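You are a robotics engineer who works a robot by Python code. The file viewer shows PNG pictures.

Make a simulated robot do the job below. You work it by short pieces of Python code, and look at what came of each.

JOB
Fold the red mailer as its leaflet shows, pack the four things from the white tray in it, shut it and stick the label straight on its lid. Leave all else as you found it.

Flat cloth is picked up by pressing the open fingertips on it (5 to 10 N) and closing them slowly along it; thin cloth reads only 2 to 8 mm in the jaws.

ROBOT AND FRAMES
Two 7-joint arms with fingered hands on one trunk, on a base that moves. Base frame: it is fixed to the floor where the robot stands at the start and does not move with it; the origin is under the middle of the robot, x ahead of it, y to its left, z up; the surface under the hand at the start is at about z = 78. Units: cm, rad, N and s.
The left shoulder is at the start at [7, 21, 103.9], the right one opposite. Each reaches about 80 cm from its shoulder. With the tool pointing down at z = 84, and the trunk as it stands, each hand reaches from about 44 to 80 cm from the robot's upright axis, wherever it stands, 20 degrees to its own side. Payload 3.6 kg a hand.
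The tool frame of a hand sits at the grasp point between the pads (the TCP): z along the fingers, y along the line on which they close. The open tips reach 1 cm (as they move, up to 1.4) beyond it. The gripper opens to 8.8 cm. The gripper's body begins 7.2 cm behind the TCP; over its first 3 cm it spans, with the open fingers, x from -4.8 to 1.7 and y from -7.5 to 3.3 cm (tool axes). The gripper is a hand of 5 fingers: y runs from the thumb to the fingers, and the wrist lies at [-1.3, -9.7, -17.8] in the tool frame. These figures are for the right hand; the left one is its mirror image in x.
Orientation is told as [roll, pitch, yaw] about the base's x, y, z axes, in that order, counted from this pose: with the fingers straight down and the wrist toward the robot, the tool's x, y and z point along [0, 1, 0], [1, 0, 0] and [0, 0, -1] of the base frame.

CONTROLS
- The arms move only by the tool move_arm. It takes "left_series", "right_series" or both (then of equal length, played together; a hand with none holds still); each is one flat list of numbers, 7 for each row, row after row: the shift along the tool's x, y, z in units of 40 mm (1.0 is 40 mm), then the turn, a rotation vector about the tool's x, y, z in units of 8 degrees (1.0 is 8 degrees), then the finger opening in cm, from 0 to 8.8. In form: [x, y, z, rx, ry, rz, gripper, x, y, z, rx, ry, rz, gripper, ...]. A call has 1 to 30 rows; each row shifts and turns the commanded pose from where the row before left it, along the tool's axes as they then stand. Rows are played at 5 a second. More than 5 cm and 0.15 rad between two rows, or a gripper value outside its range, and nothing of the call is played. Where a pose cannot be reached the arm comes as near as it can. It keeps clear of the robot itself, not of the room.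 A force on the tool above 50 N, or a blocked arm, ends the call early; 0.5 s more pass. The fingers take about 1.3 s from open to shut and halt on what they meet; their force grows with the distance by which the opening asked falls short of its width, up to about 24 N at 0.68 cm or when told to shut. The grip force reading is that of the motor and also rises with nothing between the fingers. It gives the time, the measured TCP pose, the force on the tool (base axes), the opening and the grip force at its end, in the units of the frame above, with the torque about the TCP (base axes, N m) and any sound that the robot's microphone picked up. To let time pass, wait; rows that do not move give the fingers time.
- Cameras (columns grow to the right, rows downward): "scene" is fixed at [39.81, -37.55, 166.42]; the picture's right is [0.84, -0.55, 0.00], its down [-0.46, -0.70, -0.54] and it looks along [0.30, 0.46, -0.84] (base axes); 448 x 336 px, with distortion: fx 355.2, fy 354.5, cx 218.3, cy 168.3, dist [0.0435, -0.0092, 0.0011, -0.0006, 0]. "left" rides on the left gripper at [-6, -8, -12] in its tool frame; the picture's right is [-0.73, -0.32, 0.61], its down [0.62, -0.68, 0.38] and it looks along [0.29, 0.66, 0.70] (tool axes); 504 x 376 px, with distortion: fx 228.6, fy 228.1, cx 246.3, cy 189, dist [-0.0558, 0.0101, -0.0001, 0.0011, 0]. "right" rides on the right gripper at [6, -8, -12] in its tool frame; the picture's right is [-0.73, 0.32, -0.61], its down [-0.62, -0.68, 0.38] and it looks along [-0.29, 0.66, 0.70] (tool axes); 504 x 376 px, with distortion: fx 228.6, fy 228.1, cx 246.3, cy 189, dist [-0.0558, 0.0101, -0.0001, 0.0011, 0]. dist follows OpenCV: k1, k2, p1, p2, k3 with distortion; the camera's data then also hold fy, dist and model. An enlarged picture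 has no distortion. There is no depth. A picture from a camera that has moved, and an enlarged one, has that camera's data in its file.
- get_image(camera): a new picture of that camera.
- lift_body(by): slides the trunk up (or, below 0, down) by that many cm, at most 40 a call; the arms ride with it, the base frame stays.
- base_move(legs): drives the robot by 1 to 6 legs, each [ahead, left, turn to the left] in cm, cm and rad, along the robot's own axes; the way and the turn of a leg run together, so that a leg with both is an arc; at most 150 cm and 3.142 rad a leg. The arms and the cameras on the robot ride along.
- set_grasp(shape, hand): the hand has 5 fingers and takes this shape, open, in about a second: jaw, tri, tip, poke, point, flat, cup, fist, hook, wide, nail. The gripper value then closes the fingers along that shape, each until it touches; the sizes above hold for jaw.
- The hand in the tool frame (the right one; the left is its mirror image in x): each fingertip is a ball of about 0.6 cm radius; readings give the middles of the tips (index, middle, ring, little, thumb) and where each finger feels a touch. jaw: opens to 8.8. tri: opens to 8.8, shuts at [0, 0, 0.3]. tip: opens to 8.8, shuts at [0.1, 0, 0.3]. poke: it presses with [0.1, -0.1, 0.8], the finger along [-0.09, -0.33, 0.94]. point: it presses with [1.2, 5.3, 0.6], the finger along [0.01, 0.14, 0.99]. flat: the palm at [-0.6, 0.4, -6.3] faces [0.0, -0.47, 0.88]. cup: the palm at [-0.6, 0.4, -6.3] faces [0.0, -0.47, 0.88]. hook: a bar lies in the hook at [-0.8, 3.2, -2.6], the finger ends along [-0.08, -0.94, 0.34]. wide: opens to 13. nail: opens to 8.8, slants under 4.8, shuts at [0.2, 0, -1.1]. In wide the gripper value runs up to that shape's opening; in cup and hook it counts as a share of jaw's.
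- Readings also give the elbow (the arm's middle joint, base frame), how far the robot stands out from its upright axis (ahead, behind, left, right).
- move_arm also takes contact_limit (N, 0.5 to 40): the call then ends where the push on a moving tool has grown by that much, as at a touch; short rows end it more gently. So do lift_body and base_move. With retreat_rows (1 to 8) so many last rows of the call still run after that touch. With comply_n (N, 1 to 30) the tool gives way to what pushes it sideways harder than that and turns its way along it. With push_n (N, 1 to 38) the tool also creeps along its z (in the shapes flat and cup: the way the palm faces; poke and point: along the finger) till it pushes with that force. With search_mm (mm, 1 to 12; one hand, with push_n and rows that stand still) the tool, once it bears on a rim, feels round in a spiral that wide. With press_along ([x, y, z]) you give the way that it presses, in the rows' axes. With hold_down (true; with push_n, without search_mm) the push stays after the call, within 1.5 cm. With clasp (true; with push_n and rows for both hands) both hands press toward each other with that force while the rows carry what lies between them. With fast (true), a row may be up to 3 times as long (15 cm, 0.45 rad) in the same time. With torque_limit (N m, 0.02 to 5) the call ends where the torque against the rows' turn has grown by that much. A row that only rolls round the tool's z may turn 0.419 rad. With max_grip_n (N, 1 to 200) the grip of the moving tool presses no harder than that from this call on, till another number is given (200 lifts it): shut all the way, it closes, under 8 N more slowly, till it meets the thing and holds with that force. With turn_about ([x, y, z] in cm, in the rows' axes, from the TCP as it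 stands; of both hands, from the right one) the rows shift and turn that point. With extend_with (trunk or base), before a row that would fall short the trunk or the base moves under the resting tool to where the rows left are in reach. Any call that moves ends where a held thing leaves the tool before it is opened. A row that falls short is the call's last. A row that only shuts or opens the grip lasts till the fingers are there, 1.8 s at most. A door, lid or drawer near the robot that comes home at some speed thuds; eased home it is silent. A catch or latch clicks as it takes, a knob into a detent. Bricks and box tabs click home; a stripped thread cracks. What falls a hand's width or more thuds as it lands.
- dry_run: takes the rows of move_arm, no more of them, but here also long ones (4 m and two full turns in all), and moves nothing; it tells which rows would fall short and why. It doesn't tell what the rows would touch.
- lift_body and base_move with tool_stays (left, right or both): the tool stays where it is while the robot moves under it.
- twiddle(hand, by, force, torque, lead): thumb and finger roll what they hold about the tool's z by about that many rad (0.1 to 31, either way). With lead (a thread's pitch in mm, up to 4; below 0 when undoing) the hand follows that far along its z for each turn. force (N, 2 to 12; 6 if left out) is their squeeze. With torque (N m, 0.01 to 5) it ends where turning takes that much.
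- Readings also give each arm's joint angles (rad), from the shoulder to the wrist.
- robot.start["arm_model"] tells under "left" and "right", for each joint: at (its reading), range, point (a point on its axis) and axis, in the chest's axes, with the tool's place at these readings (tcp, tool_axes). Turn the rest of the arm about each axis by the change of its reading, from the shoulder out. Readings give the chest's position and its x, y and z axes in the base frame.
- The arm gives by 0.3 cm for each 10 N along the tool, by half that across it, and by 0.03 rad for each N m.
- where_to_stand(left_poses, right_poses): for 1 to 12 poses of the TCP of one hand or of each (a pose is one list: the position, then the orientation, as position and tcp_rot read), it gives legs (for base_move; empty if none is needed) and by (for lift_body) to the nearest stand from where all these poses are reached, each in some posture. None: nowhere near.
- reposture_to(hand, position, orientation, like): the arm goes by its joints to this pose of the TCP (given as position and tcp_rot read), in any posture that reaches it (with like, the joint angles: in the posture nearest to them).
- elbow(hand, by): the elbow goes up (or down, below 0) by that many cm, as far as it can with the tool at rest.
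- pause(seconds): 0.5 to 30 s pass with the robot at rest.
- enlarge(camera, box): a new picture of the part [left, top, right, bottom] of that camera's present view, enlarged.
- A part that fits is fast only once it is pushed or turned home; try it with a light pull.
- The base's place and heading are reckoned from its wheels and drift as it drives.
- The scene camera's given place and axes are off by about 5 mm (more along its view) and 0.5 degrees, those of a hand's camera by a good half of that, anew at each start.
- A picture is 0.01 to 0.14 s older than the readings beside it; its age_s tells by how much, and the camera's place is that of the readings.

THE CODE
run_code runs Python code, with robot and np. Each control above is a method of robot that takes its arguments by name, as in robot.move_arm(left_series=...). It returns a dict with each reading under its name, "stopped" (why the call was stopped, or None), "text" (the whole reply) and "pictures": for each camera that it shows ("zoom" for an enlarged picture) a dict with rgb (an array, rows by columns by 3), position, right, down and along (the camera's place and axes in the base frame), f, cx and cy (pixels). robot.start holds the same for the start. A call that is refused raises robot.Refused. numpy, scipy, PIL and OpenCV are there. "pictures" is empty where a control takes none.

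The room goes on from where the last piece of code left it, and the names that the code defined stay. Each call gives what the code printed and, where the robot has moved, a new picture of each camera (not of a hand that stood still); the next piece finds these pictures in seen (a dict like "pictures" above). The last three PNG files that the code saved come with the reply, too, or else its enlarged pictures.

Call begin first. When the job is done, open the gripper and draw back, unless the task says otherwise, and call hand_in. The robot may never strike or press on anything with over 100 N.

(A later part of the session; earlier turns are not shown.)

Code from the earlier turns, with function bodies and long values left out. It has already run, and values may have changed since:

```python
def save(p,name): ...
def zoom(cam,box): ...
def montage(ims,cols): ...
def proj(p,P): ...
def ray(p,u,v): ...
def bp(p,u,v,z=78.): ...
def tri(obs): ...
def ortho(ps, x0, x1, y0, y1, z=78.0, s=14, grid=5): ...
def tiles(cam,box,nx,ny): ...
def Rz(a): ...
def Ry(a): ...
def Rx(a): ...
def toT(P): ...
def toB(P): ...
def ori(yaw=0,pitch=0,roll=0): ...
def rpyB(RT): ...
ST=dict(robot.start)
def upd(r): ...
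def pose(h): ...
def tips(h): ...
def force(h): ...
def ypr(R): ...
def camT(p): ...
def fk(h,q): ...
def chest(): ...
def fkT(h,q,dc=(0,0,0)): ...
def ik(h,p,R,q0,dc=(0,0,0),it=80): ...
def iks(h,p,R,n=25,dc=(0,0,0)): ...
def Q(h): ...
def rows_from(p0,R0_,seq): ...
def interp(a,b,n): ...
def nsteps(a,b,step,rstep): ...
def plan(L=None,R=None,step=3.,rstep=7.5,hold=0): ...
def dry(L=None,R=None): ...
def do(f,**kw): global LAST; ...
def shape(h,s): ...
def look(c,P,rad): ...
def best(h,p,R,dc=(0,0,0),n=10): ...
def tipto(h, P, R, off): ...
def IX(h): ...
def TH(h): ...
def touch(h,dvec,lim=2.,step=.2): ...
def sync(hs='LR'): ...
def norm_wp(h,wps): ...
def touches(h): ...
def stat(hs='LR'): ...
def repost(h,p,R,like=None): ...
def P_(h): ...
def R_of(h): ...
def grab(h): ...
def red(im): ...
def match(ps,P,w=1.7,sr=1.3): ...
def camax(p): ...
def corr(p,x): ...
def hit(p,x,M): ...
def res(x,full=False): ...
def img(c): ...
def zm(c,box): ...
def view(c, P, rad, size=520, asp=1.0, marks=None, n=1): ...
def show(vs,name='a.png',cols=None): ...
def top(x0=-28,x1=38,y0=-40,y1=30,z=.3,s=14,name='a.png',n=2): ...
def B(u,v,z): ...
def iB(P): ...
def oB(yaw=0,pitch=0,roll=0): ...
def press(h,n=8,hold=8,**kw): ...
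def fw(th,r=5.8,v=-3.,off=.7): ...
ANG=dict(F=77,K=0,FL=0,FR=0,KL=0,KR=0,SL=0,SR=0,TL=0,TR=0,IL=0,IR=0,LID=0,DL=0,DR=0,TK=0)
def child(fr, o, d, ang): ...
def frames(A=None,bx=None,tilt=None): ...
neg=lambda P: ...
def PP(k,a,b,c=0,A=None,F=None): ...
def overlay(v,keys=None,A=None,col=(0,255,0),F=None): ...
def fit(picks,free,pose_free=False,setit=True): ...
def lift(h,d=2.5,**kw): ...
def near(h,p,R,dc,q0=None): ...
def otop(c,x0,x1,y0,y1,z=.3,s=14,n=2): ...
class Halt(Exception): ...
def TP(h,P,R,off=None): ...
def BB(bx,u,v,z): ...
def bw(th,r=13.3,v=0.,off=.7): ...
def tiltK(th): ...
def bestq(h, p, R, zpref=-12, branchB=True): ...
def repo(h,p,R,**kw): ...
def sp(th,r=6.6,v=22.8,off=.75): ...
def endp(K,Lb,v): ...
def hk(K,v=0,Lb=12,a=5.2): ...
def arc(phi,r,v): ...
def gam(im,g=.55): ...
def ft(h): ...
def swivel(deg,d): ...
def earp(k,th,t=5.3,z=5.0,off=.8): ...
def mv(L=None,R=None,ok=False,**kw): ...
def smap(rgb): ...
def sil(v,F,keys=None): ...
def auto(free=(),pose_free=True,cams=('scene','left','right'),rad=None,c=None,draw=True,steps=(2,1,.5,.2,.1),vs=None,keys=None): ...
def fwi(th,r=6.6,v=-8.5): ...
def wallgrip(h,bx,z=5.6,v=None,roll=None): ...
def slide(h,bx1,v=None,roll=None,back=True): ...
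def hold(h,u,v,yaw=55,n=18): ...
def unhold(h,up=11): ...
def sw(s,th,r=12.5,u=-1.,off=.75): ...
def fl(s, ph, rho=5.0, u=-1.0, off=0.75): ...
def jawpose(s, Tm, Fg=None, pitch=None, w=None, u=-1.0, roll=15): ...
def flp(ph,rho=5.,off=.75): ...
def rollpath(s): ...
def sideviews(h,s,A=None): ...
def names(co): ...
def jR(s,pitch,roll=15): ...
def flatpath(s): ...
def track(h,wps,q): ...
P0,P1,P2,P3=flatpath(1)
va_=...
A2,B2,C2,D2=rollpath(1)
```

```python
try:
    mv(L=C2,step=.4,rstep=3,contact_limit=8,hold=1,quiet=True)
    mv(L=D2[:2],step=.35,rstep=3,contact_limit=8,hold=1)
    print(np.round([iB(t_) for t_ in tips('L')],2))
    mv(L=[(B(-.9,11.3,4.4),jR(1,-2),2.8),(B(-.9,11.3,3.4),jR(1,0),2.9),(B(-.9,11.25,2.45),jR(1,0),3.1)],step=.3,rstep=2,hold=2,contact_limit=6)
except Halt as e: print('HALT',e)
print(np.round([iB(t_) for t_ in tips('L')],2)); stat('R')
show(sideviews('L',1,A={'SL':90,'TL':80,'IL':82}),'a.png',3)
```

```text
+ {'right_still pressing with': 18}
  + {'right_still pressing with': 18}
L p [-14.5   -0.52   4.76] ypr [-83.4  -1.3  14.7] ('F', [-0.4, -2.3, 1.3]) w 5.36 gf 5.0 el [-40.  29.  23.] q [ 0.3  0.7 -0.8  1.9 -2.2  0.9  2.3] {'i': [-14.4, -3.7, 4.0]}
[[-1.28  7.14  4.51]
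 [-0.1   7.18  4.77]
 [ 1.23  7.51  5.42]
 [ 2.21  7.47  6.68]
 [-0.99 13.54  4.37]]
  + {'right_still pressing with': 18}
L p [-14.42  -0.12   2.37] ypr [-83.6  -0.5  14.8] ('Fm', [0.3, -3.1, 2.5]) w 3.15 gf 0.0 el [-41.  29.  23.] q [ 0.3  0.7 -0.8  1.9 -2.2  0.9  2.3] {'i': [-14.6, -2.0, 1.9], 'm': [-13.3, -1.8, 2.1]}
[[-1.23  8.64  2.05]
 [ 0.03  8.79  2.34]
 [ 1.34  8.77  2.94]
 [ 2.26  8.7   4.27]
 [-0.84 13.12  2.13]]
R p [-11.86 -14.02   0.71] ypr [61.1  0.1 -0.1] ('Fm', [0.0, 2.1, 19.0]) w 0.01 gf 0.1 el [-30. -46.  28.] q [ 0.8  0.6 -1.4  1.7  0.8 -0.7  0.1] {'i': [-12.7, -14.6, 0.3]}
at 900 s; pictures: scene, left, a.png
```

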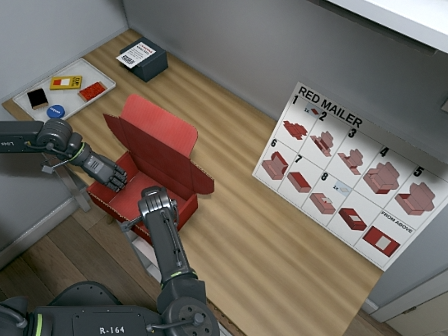

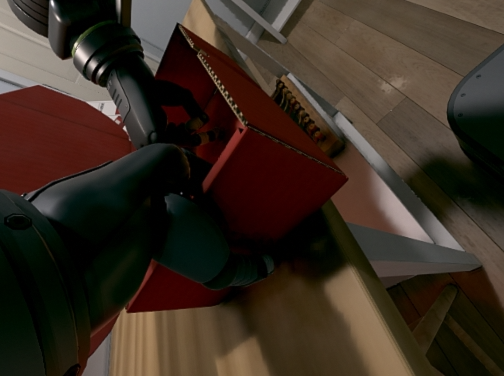

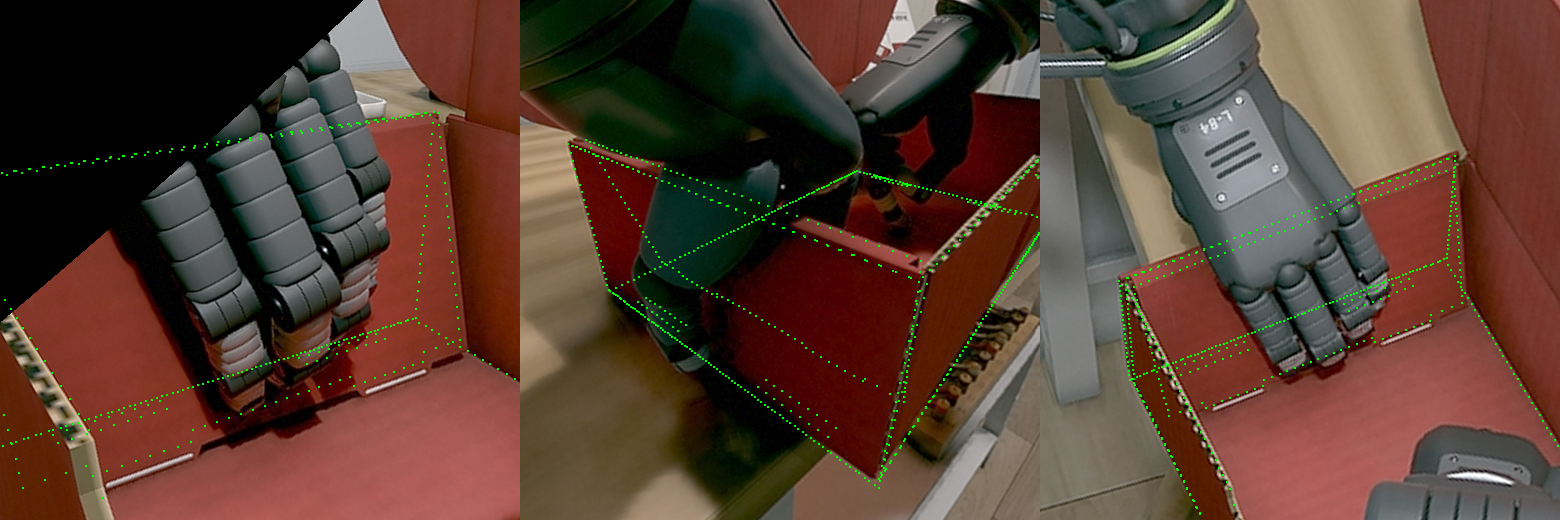

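```python
try:
    mv(L=[(B(-.9,11.45,2.55),jR(1,-2),2.2),(B(-.9,11.7,2.55),jR(1,-4),1.4),(B(-.9,11.9,2.6),jR(1,-9),0.)],step=.12,rstep=2,hold=5,contact_limit=14)
    print(np.round([iB(t_) for t_ in tips('L')],2))
    mv(L=[(B(-.9,12.0,2.5),jR(1,4),0.)],step=.12,rstep=2,hold=3,contact_limit=14)
    print(np.round([iB(t_) for t_ in tips('L')],2))
    mv(L=[(B(-.9,11.7,2.55),jR(1,0),1.6),(B(-.9,11.4,2.55),jR(1,0),2.8)],step=.15,rstep=2,hold=3,contact_limit=14)
except Halt as e: print('HALT',e)
print(np.round([iB(t_) for t_ in tips('L')],2)); stat('R')
show(sideviews('L',1,A={'SL':90,'TL':90,'IL':90}),'a.png',3)
```

```text
+ {'right_still pressing with': 18}
L p [-14.43   0.72   2.35] ypr [-83.5  -8.8  14.7] ('Fm', [-1.5, 1.7, -0.0]) w 1.11 gf 23.8 el [-42.  30.  23.] q [ 0.2  0.7 -0.8  1.8 -2.   0.8  2.1] {'i': [-14.7, -0.0, 2.2], 'm': [-13.3, 0.2, 2.5], 'r': [-12.1, 0.2, 3.2], 'l': [-11.2, 0.4, 4.3], 't': [-14.5, 0.9, 2.2]}
[[-1.18 10.78  2.21]
 [ 0.3  10.74  2.5 ]
 [ 1.43 10.71  3.1 ]
 [ 2.41 10.81  4.37]
 [-0.93 12.31  2.21]]
  + {'right_still pressing with': 18}
L p [-14.4    0.73   2.4 ] ypr [-83.7   4.   14.9] ('Fm', [-0.4, -1.9, 0.4]) w 0.96 gf 24.0 el [-40.  29.  23.] q [ 0.3  0.7 -0.8  1.9 -2.3  1.   2.3] {'i': [-14.7, -0.0, 2.0], 'm': [-13.4, 0.1, 2.3], 'r': [-12.2, 0.3, 3.0], 'l': [-11.1, 0.4, 4.2], 't': [-14.5, 1.0, 2.3]}
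[[-1.21 10.78  2.01]
 [ 0.22 10.71  2.31]
 [ 1.41 10.72  2.98]
 [ 2.4  10.75  4.27]
 [-0.78 12.46  2.27]]
  + {'right_still pressing with': 18, 'heard': 'click, click'}
L p [-14.39   0.3    2.43] ypr [-83.4   0.   14.8] ('Fm', [0.1, 0.1, 0.1]) w 2.63 gf 0.0 el [-41.  29.  23.] q [ 0.3  0.7 -0.8  1.9 -2.2  0.9  2.3] 
[[-1.2   9.38  1.92]
 [ 0.24  9.5   2.34]
 [ 1.46  9.37  3.04]
 [ 2.43  9.28  4.36]
 [-0.72 13.47  2.08]]
R p [-11.93 -13.93   0.51] ypr [61.1  0.2 -0.2] ('Fm', [3.3, 2.3, 18.2]) w 0.01 gf 0.1 el [-30. -47.  28.] q [ 0.8  0.6 -1.4  1.7  0.8 -0.7  0.1] {'i': [-13.1, -14.6, 0.2]}
at 907 s; pictures: scene, left, a.png
```

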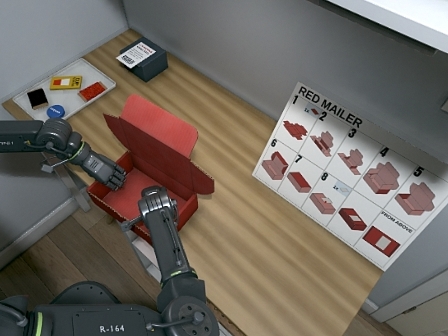

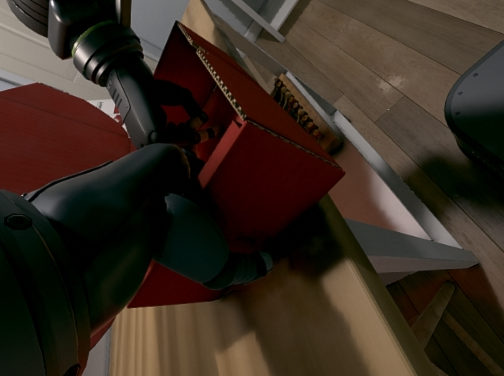

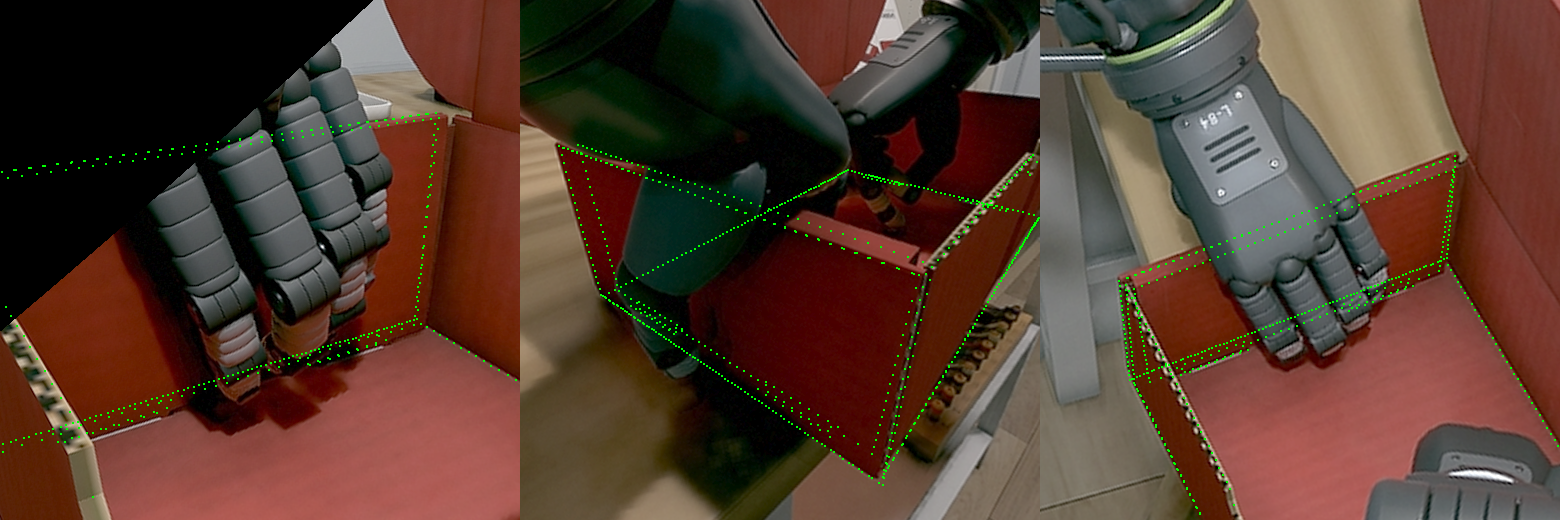

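```python
try:
    mv(L=[(B(-.9,11.8,2.6),jR(1,0),4.)],step=.3,hold=1,contact_limit=8,quiet=True)
    mv(L=[(B(-.9,11.8,12),jR(1,0),4.)],step=1,contact_limit=6)
except Halt as e: print('HALT',e)
ANG.update(SL=90,TL=90,IL=90,FL=90,KL=90)
v_=view('right',B(1,11.3,1.5),3.5,size=500,asp=2.6); v2_=view('scene',B(0,11.3,2),4,size=500,asp=2.6)
show([{**v_,'rgb':gam(v_['rgb'],.6)},overlay({**v_,'rgb':gam(v_['rgb'],.6)},['base','IL']),{**v2_,'rgb':gam(v2_['rgb'],.7)}],'a.png',1)
```

```text
+ {'right_still pressing with': 18}
  + {'right_still pressing with': 18}
L p [-14.36   0.61  11.99] ypr [-83.4   0.   14.8] ('F', [-0.5, -0.1, -1.2]) w 3.79 gf 0.0 el [-39.  31.  25.] q [ 0.4  0.8 -0.7  2.1 -2.2  1.1  2.5]
at 913 s; pictures: scene, left, a.png
```

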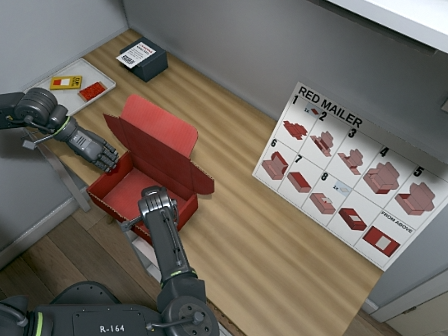

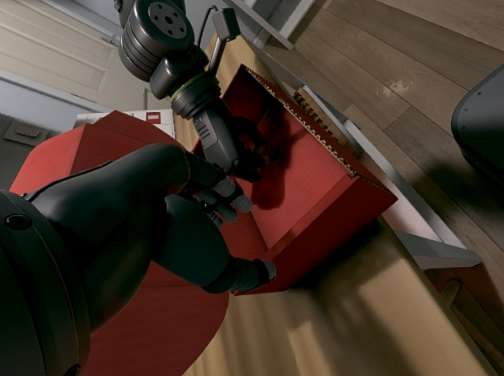

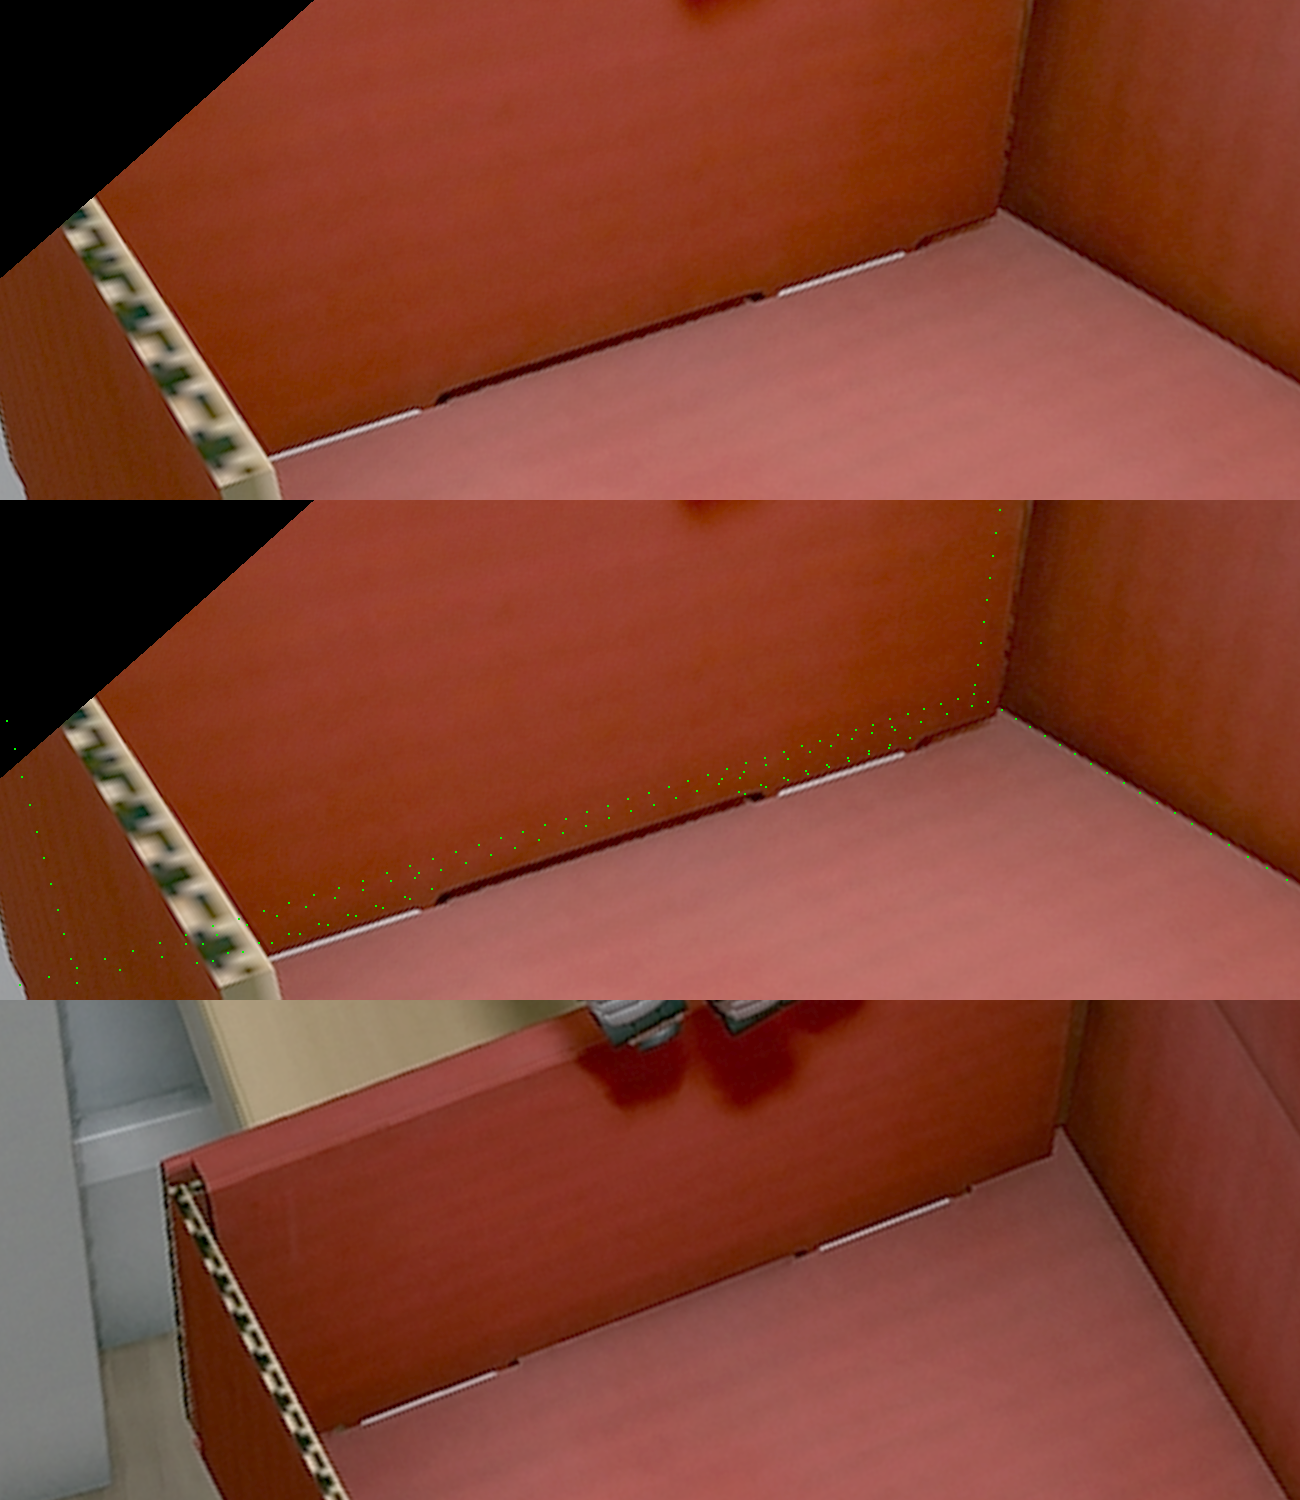

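```python
unhold('R',12)
def lookpose(h,cam,tgt,yaw,pitch=0,roll=0):
    R=oB(yaw,pitch,roll); off=np.array([6 if h=='R' else -6,-8,-12.]); return (np.array(cam)-R@off,R)
mv(R=(B(-3,-14,13),oB(80,0)),L=(B(-3,14,13),oB(-80,0),None),step=2)
auto(('LID',),draw=False)
vs_=[]
for cam_,s_ in(('right',1),('left',-1)):
    a_=view(cam_,B(2,11.3*s_,3.8),5.5,size=600,asp=1.4); b_=view(cam_,B(-5,-11.7*s_,7),2.5,size=600,asp=1.)
    for x_ in(a_,b_):
        im_=gam(x_['rgb'],.55); vs_.append({**x_,'rgb':np.ascontiguousarray(im_[:,::s_])})
show(vs_,'a.png',2)
```

```text
off R [-0.07 -0.24 -0.7 ] 0.1
L p [-16.81   2.65  12.93] ypr [-73.6   0.1  -0.1] ('F', [-0.4, 0.2, 0.2]) w 3.79 gf 0.0 el [-40.  32.  26.] q [ 0.4  0.8 -0.6  2.1 -2.   1.2  2.7] 
R p [-13.83 -25.25  13.03] ypr [86.  -0.3 -0.1] ('F', [-0.2, 0.1, 0.3]) w 0.01 gf 0.1 el [-34. -56.  37.] q [ 1.   1.  -1.3  1.9  1.6 -0.9 -0.8] 
BX [-12.29 -11.01   6.56] {'LID': -2.7}
at 918 s; pictures: scene, right, left, a.png
```

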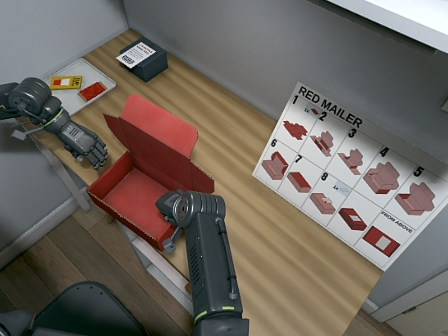

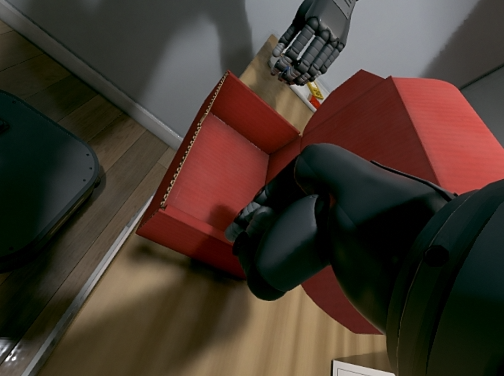

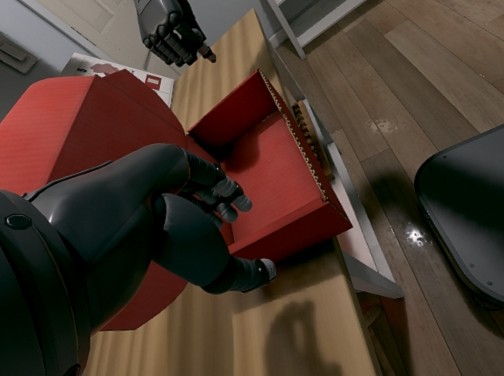

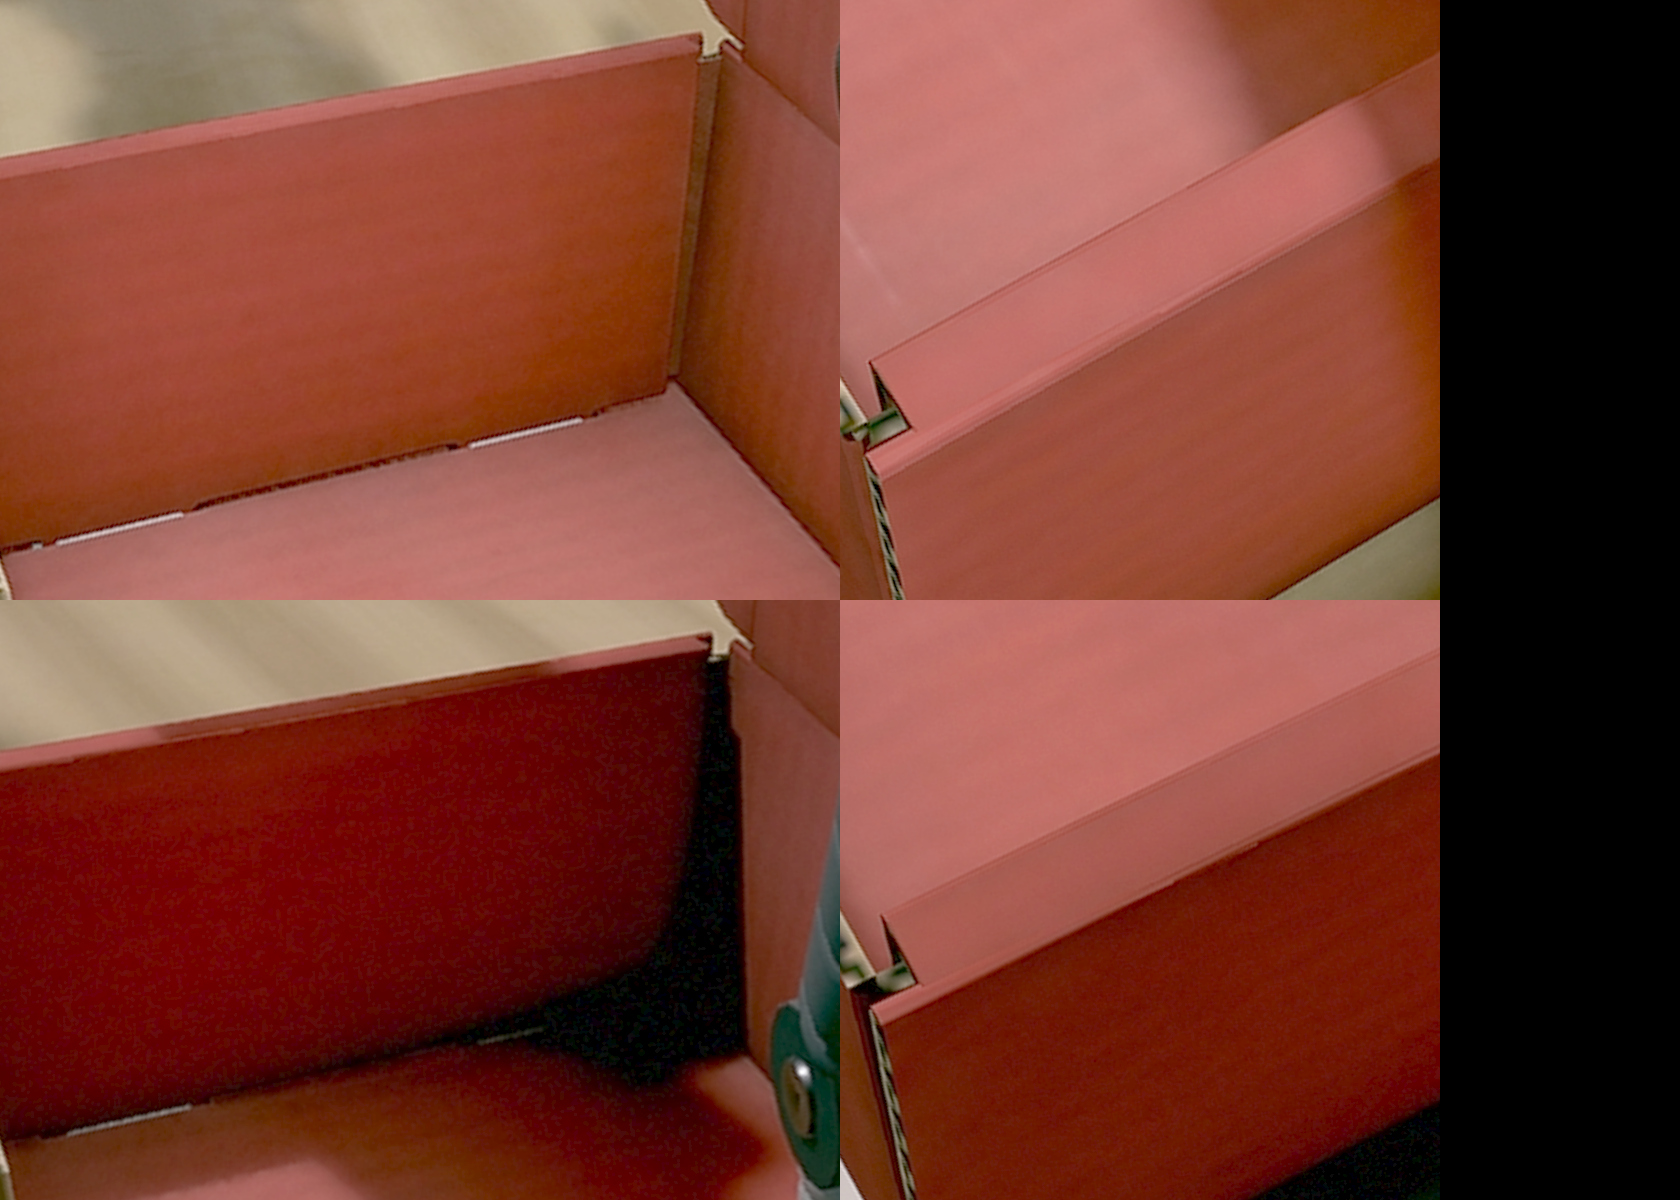

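```python
def tabview(cam,s):
    v=view(cam,B(0,11.3*s,.6),2.2,size=330,asp=4.2); return {**v,'rgb':gam(v['rgb'],.55)}
t0_=tabview('right',1)
try:
    mv(L=[(B(-1,11.5,11.5),oB(-90,0),0.)],step=1.5,hold=4,quiet=True)
    print(np.round([iB(t_) for t_ in tips('L')],2))
    mv(L=[(B(-1,11.5,7.5),oB(-90,0),0.)],step=.4,contact_limit=3,ok=True)
    press('L',12,hold=8)
except Halt as e: print('HALT',e)
print(np.round([iB(t_) for t_ in tips('L')],2))
t1_=tabview('right',1)
show([t0_,t1_],'a.png',1)
```

```text
[[-1.62 11.24 11.17]
 [-0.42 11.2  11.19]
 [ 1.14 11.15 11.44]
 [ 2.41 11.03 12.44]
 [-0.98 11.46 11.43]]
  + {'stopped in row 9 (left hand)': "the force on the tool changed by as much as was asked; the commanded pose now lies on the row's line, as far along as the tool got"}
  STOP: stopped in row 9 (left hand): the force on the tool changed by as much as was asked; the commanded pose now lies on the row's line, as far along as the tool got
L p [-14.45   0.11   8.76] ypr [-83.1  -0.2  -0.1] ('F', [0.8, -0.1, 0.5]) w 0.0 gf 24.1 el [-37.  30.  25.] q [ 0.5  0.7 -0.8  1.9 -1.9  1.2  2.4] 
L p [-14.64   0.11   8.65] ypr [-83.2  -0.5   0.1] ('Fm', [0.1, -0.1, 10.5]) w 0.0 gf 23.3 el [-36.  30.  25.] q [ 0.5  0.7 -0.8  1.9 -1.9  1.2  2.4] {'i': [-15.0, 0.1, 8.6]}
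[[-1.57 11.59  8.57]
 [-0.13 11.3   8.59]
 [ 1.27 11.1   8.66]
 [ 2.46 10.93  9.62]
 [-0.97 10.47  8.93]]
at 924 s; pictures: scene, left, a.png
```

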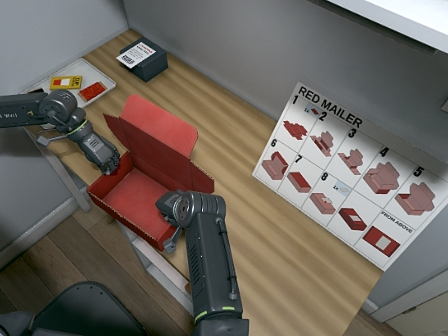

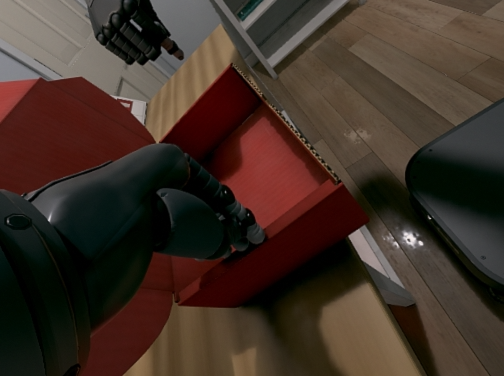

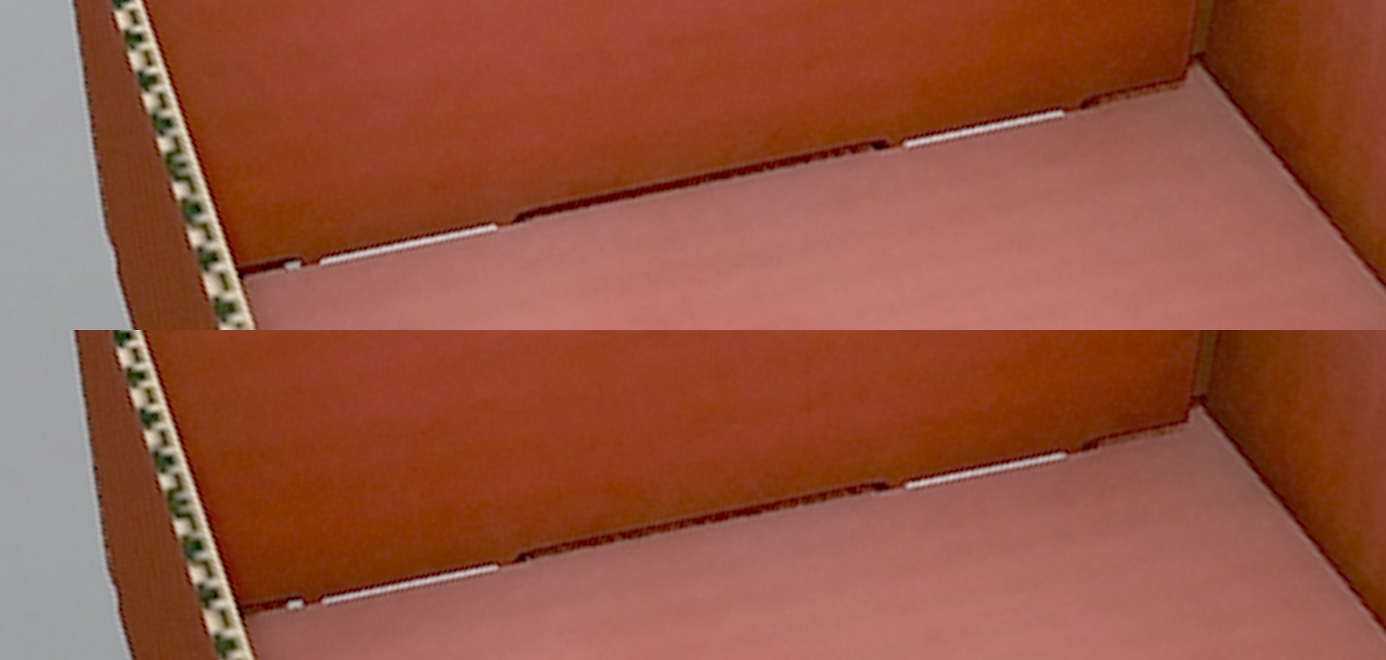

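```python
sync('L'); mv(L=(P_('L')+[0,0,2.5],None,0.),step=.8,hold=1,quiet=True); sync('L')
mv(L=(P_('L')+[-1,2,7],None,6.),step=2,quiet=True)
stat()
show([view('scene',np.array([0,41,1.]),13,size=800,asp=1.3)],'a.png',1)
```

```text
off L [ 0.12  0.03 -0.54] 0.2
L p [-15.32   2.14  17.63] ypr [-83.1  -0.3  -0.1] ('F', [-0.8, 0.6, -0.4]) w 3.83 gf 0.0 el [-35.  33.  31.] q [ 0.6  0.9 -0.8  2.1 -1.7  1.2  2.6] 
R p [-13.81 -25.28  12.97] ypr [86.5 -0.2  0. ] ('F', [0.2, -0.6, -0.7]) w 0.01 gf 0.1 el [-33. -56.  37.] q [ 1.   1.  -1.3  1.9  1.6 -0.9 -0.8]
at 927 s; pictures: scene, left, a.png
```

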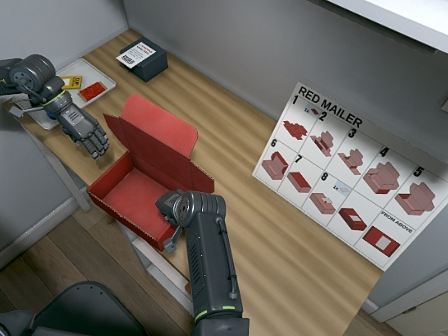

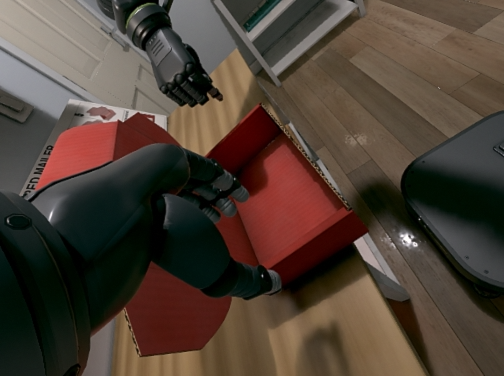

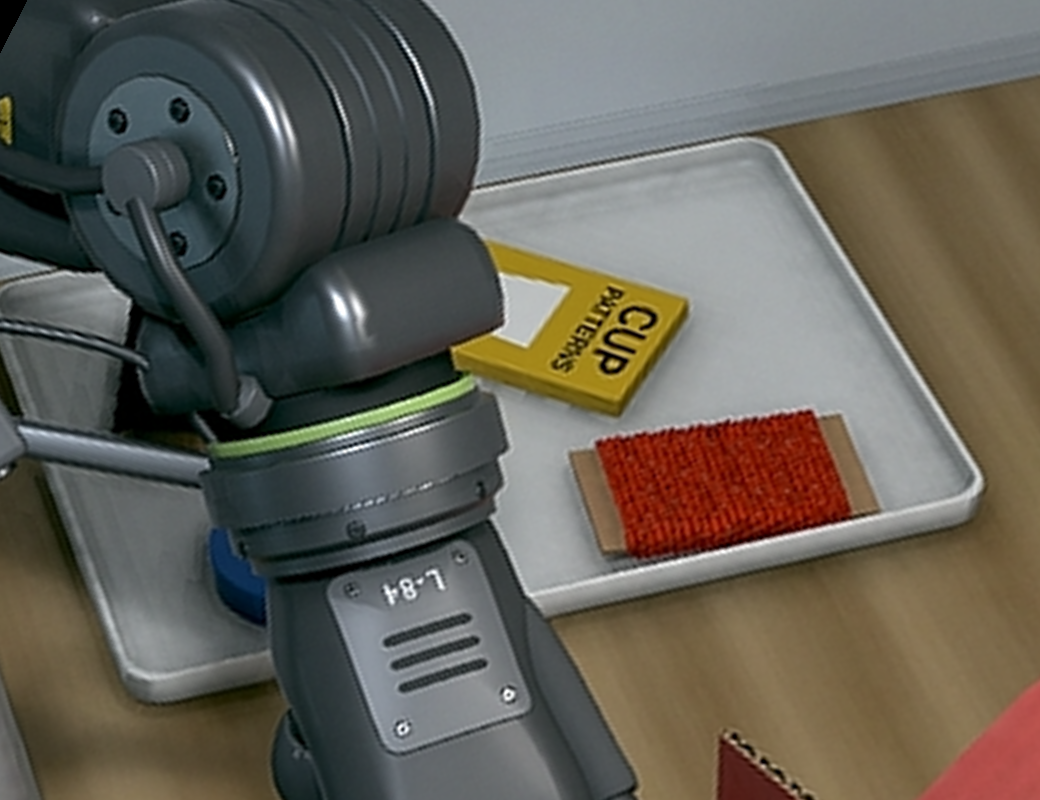

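```python
mv(L=(np.array([-18,12,22.]),ori(-50),6.),R=(np.array([-16,-34,22.]),ori(50),None),step=2.5,rstep=6,quiet=True)
pL=np.array([-16,22,22.]); RL=ori(15)
for br in(True,False): print(bestq('L',pL,RL,branchB=br))
repo('L',pL,RL,branchB=False)
va_=view('scene',np.array([0,41,1.]),12,size=700,asp=1.4); vb_=view('left',np.array([0,41,1.]),12,size=700,asp=1.4)
show([va_,vb_],'a.png',1)
```

```text
(np.float64(0.18993264827545908), array([-0.58,  1.74,  0.23,  2.43,  0.7 , -1.08,  1.5 ]), array([-43.87,  41.18,  50.11]))
(np.float64(0.18993264827545908), array([-0.58,  1.74,  0.23,  2.43,  0.7 , -1.08,  1.5 ]), array([-43.87,  41.18,  50.11]))
ik [-0.58  1.74  0.23  2.43  0.7  -1.08  1.5 ] [-43.87  41.18  50.11]
L p [-15.94  21.99  21.9 ] ypr [15.   0.2 -0.1] ('F', [0.0, 0.1, 0.1]) w 6.08 gf 0.0 el [-44.  41.  51.] q [-0.6  1.8  0.2  2.4  0.7 -1.1  1.5]
at 932 s; pictures: scene, right, left, a.png
```

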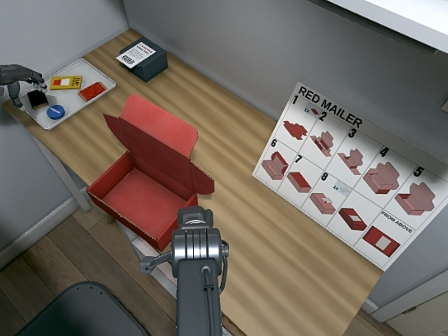

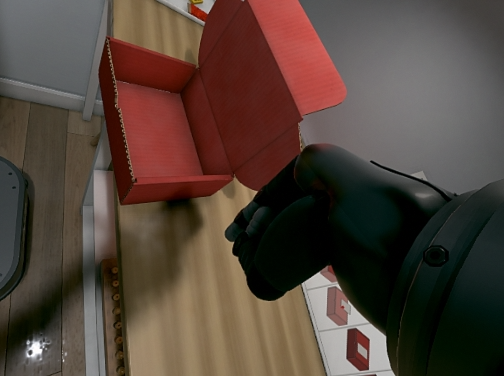

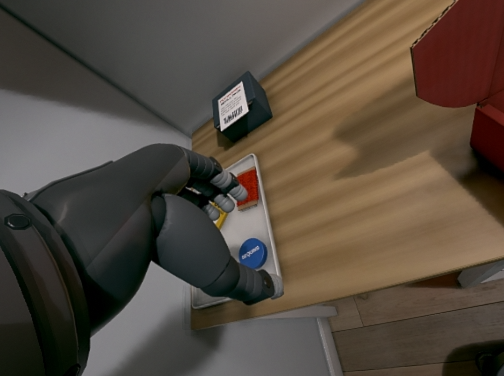

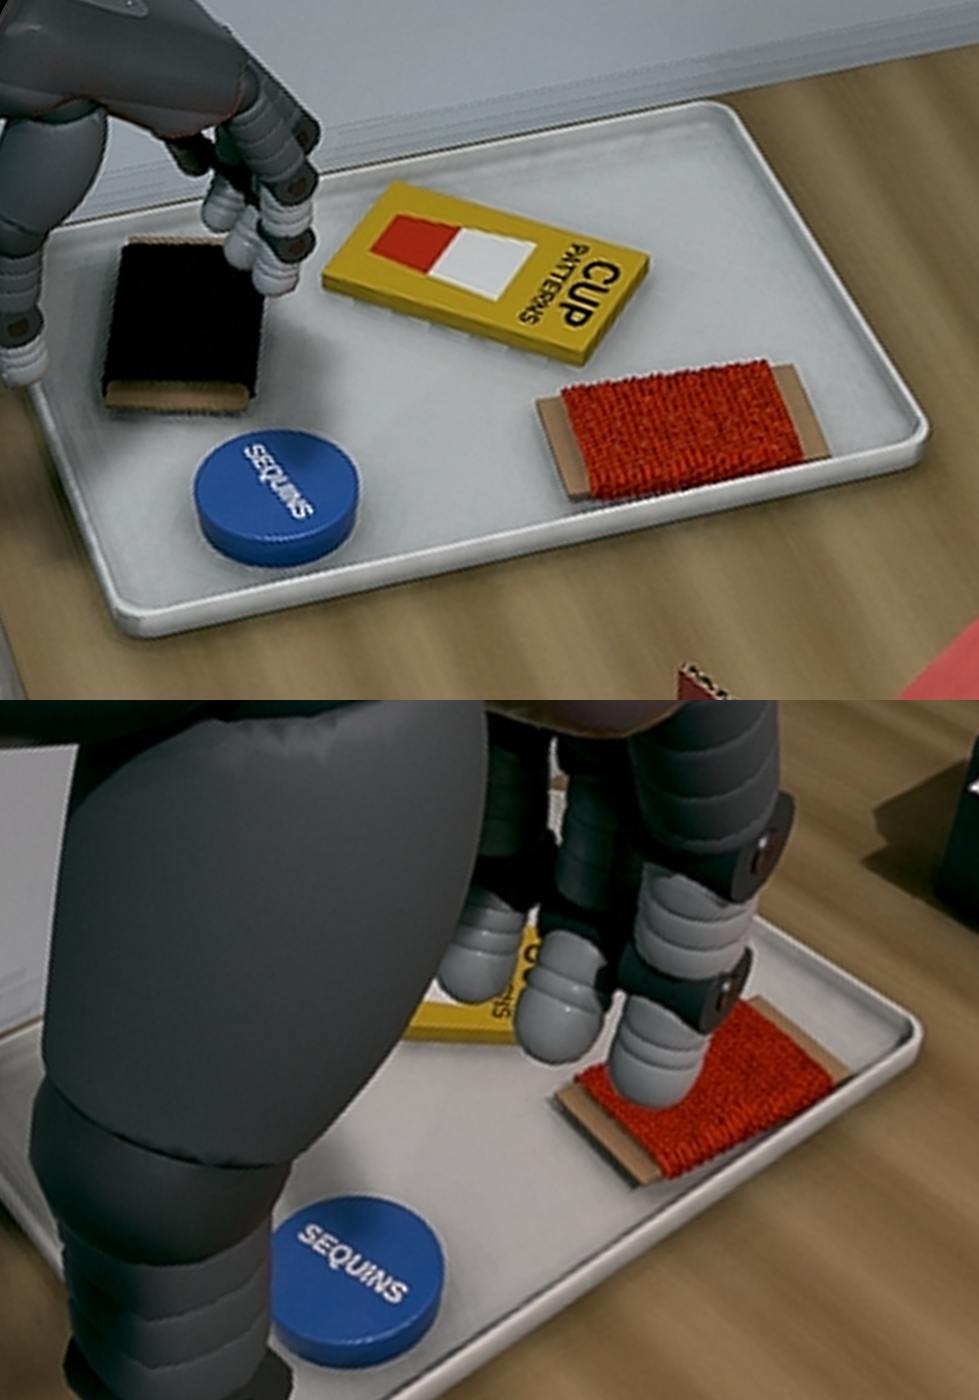

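```python
do(robot.lift_body,by=-8,tool_stays='both'); sync('LR'); stat()
w_=(np.array([-17,35,14.]),ori(55),None)
dry(L=w_)
q_,e_,el_=ik('L',w_[0],w_[1],ST['left_joint angles']); print(q_,e_,el_)
```

```text
L p [-15.99  22.01  22.06] ypr [15.   0.2  0. ] ('F', [0.8, 0.2, 0.3]) w 6.08 gf 0.1 el [-46.  42.  40.] q [-0.2  1.6  0.3  2.5  1.  -1.3  1.3] 
R p [-16.18 -34.09  22.2 ] ypr [49.9 -0.3 -0.1] ('F', [-0.2, -0.8, 0.1]) w 0.01 gf 0.2 el [-44. -61.  38.] q [ 1.2  1.5 -1.2  2.3  1.6 -1.  -0.1] 
every row is in reach
left fingertips at the last pose, as now bent (base frame): [[32.3, 58.1, 91.7], [31.0, 58.6, 91.7], [29.7, 59.1, 92.0], [28.6, 59.5, 93.0], [29.4, 51.5, 91.6]]
[-1.13  1.47  0.9   2.23  0.75 -1.39  1.64] 0.039069095978581964 [-49.47  41.76  36.51]
at 934 s; pictures: scene
```

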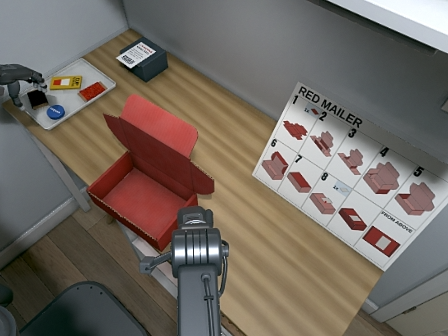

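```python
mv(L=(np.array([-17,39,15.]),ori(25,8),3.),step=2.5,rstep=6)
vc_=view('left',np.array([-2,41,1.]),13,size=900,asp=1.3,n=2)
show([vc_],'a.png',1)
o1_=otop('left',-17,15,29,53,z=1.3,s=36); save(o1_,'b.png')
```

```text
L p [-16.96  39.01  14.78] ypr [24.9  7.6  0.1] ('F', [0.6, 0.3, -0.3]) w 2.9 gf 0.0 el [-53.  41.  32.] q [-0.8  1.3  0.8  2.   1.  -1.3  0.7] 
at 936 s; pictures: scene, left, a.png, b.png
```

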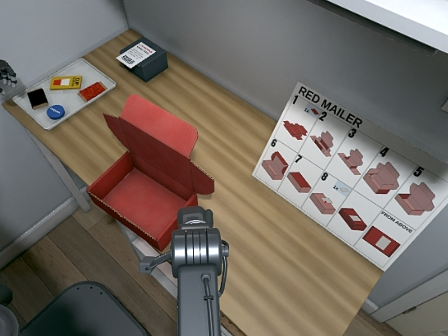

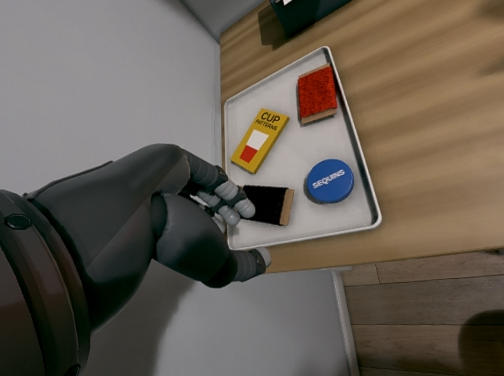

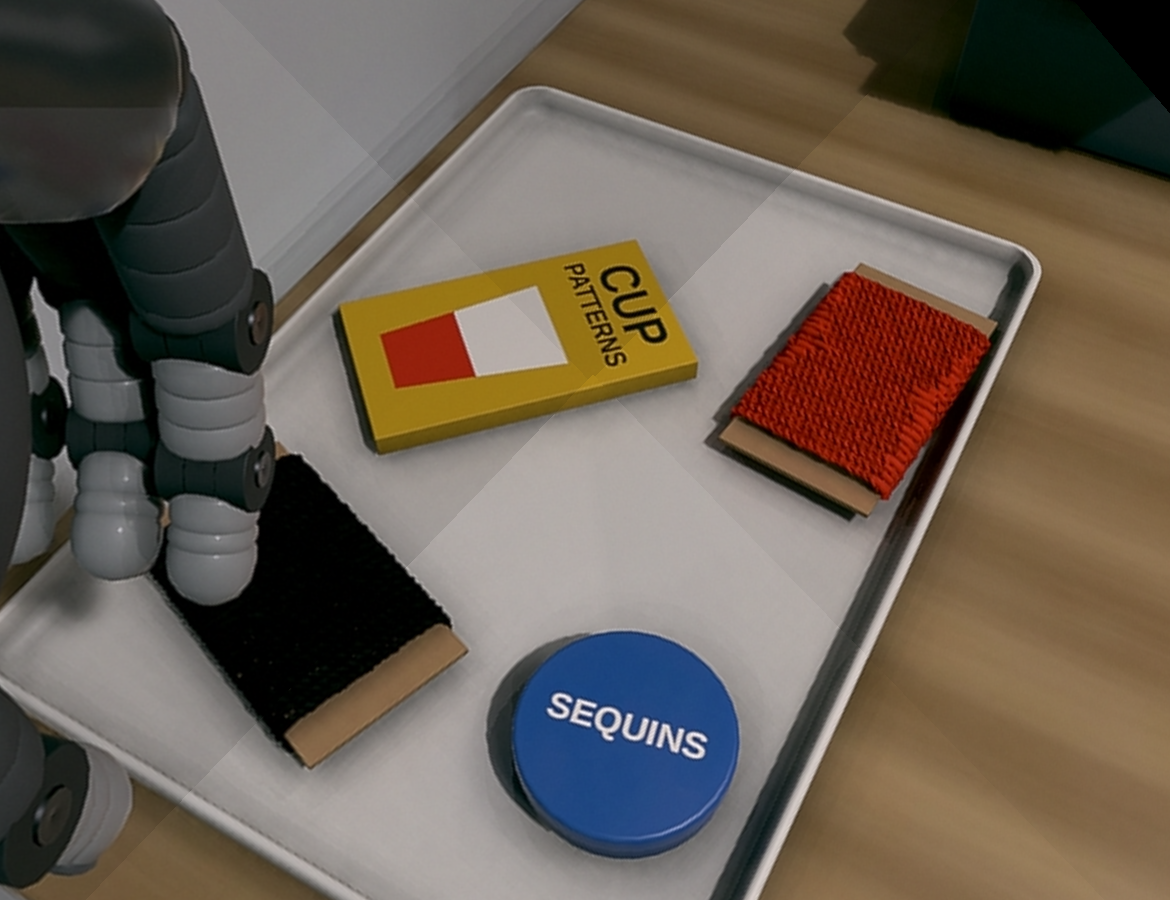

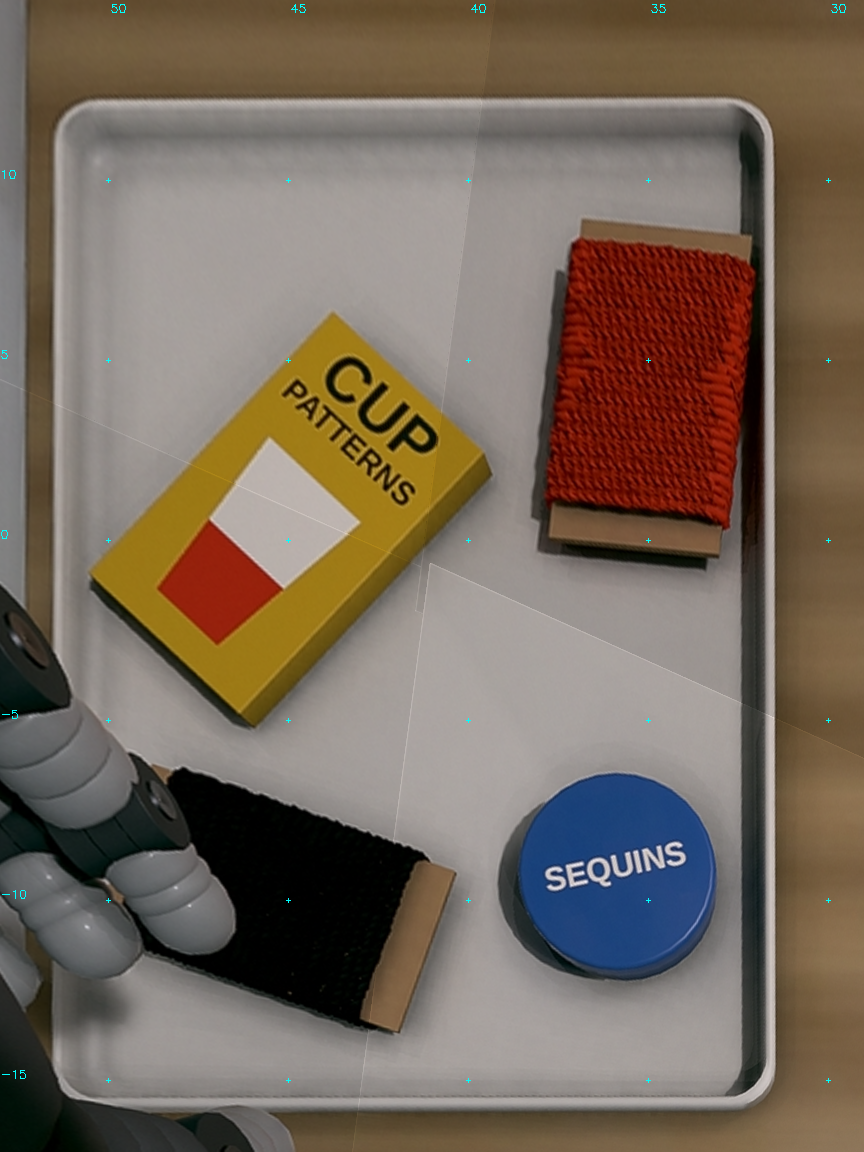

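```python
pairs={'bk1':((393,180),(340,305)),'bk2':((648,253),(636,240)),'bk3':((585,350),(697,362)),'bk4':((322,277),(378,440)),'bk3b':((583,366),(696,377)),
'tin':((278,484),(626,737)),'red1':((537,402),(720,437)),'red2':((568,497),(868,514)),'red3':((793,363),(861,264)),'redy':((563,389),(735,408)),
'blk1':((248,399),(466,650)),'blk2':((106,396),(308,767)),'rimFR':((925,425),(1036,262)),'rimFL':((716,102),(533,88))}
for k_,(a_,b_) in pairs.items():
    X_,e_=tri([(va_,*a_),(vc_,*b_)]); print(k_,np.round(X_,2),e_)
o2_=ortho([va_],-17,15,29,53,z=1.3,s=36); save(np.hstack([o1_,o2_]),'b.png')
```

```text
bk1 [-0.45 50.92  0.91] [0.17, 0.17]
bk2 [ 6.81 43.98  1.02] [0.17, 0.17]
bk3 [ 2.95 39.8   0.95] [0.2, 0.2]
bk4 [-4.41 46.59  0.87] [0.12, 0.12]
bk3b [ 2.87 39.75  0.32] [0.18, 0.18]
tin [-9.26 35.74  1.82] [0.28, 0.28]
red1 [ 0.58 37.89  0.91] [0.14, 0.14]
red2 [ 0.02 33.1   0.96] [0.11, 0.11]
red3 [ 9.5  36.96  0.93] [0.17, 0.17]
redy [ 1.51 37.88  1.25] [0.13, 0.13]
blk1 [-8.99 40.43  1.48] [0.31, 0.31]
blk2 [-13.52  41.8    1.83] [0.27, 0.27]
rimFR [12.14 31.98  1.37] [0.34, 0.34]
rimFL [12.15 51.2   1.23] [0.16, 0.16]
at 936 s; pictures: b.png
```

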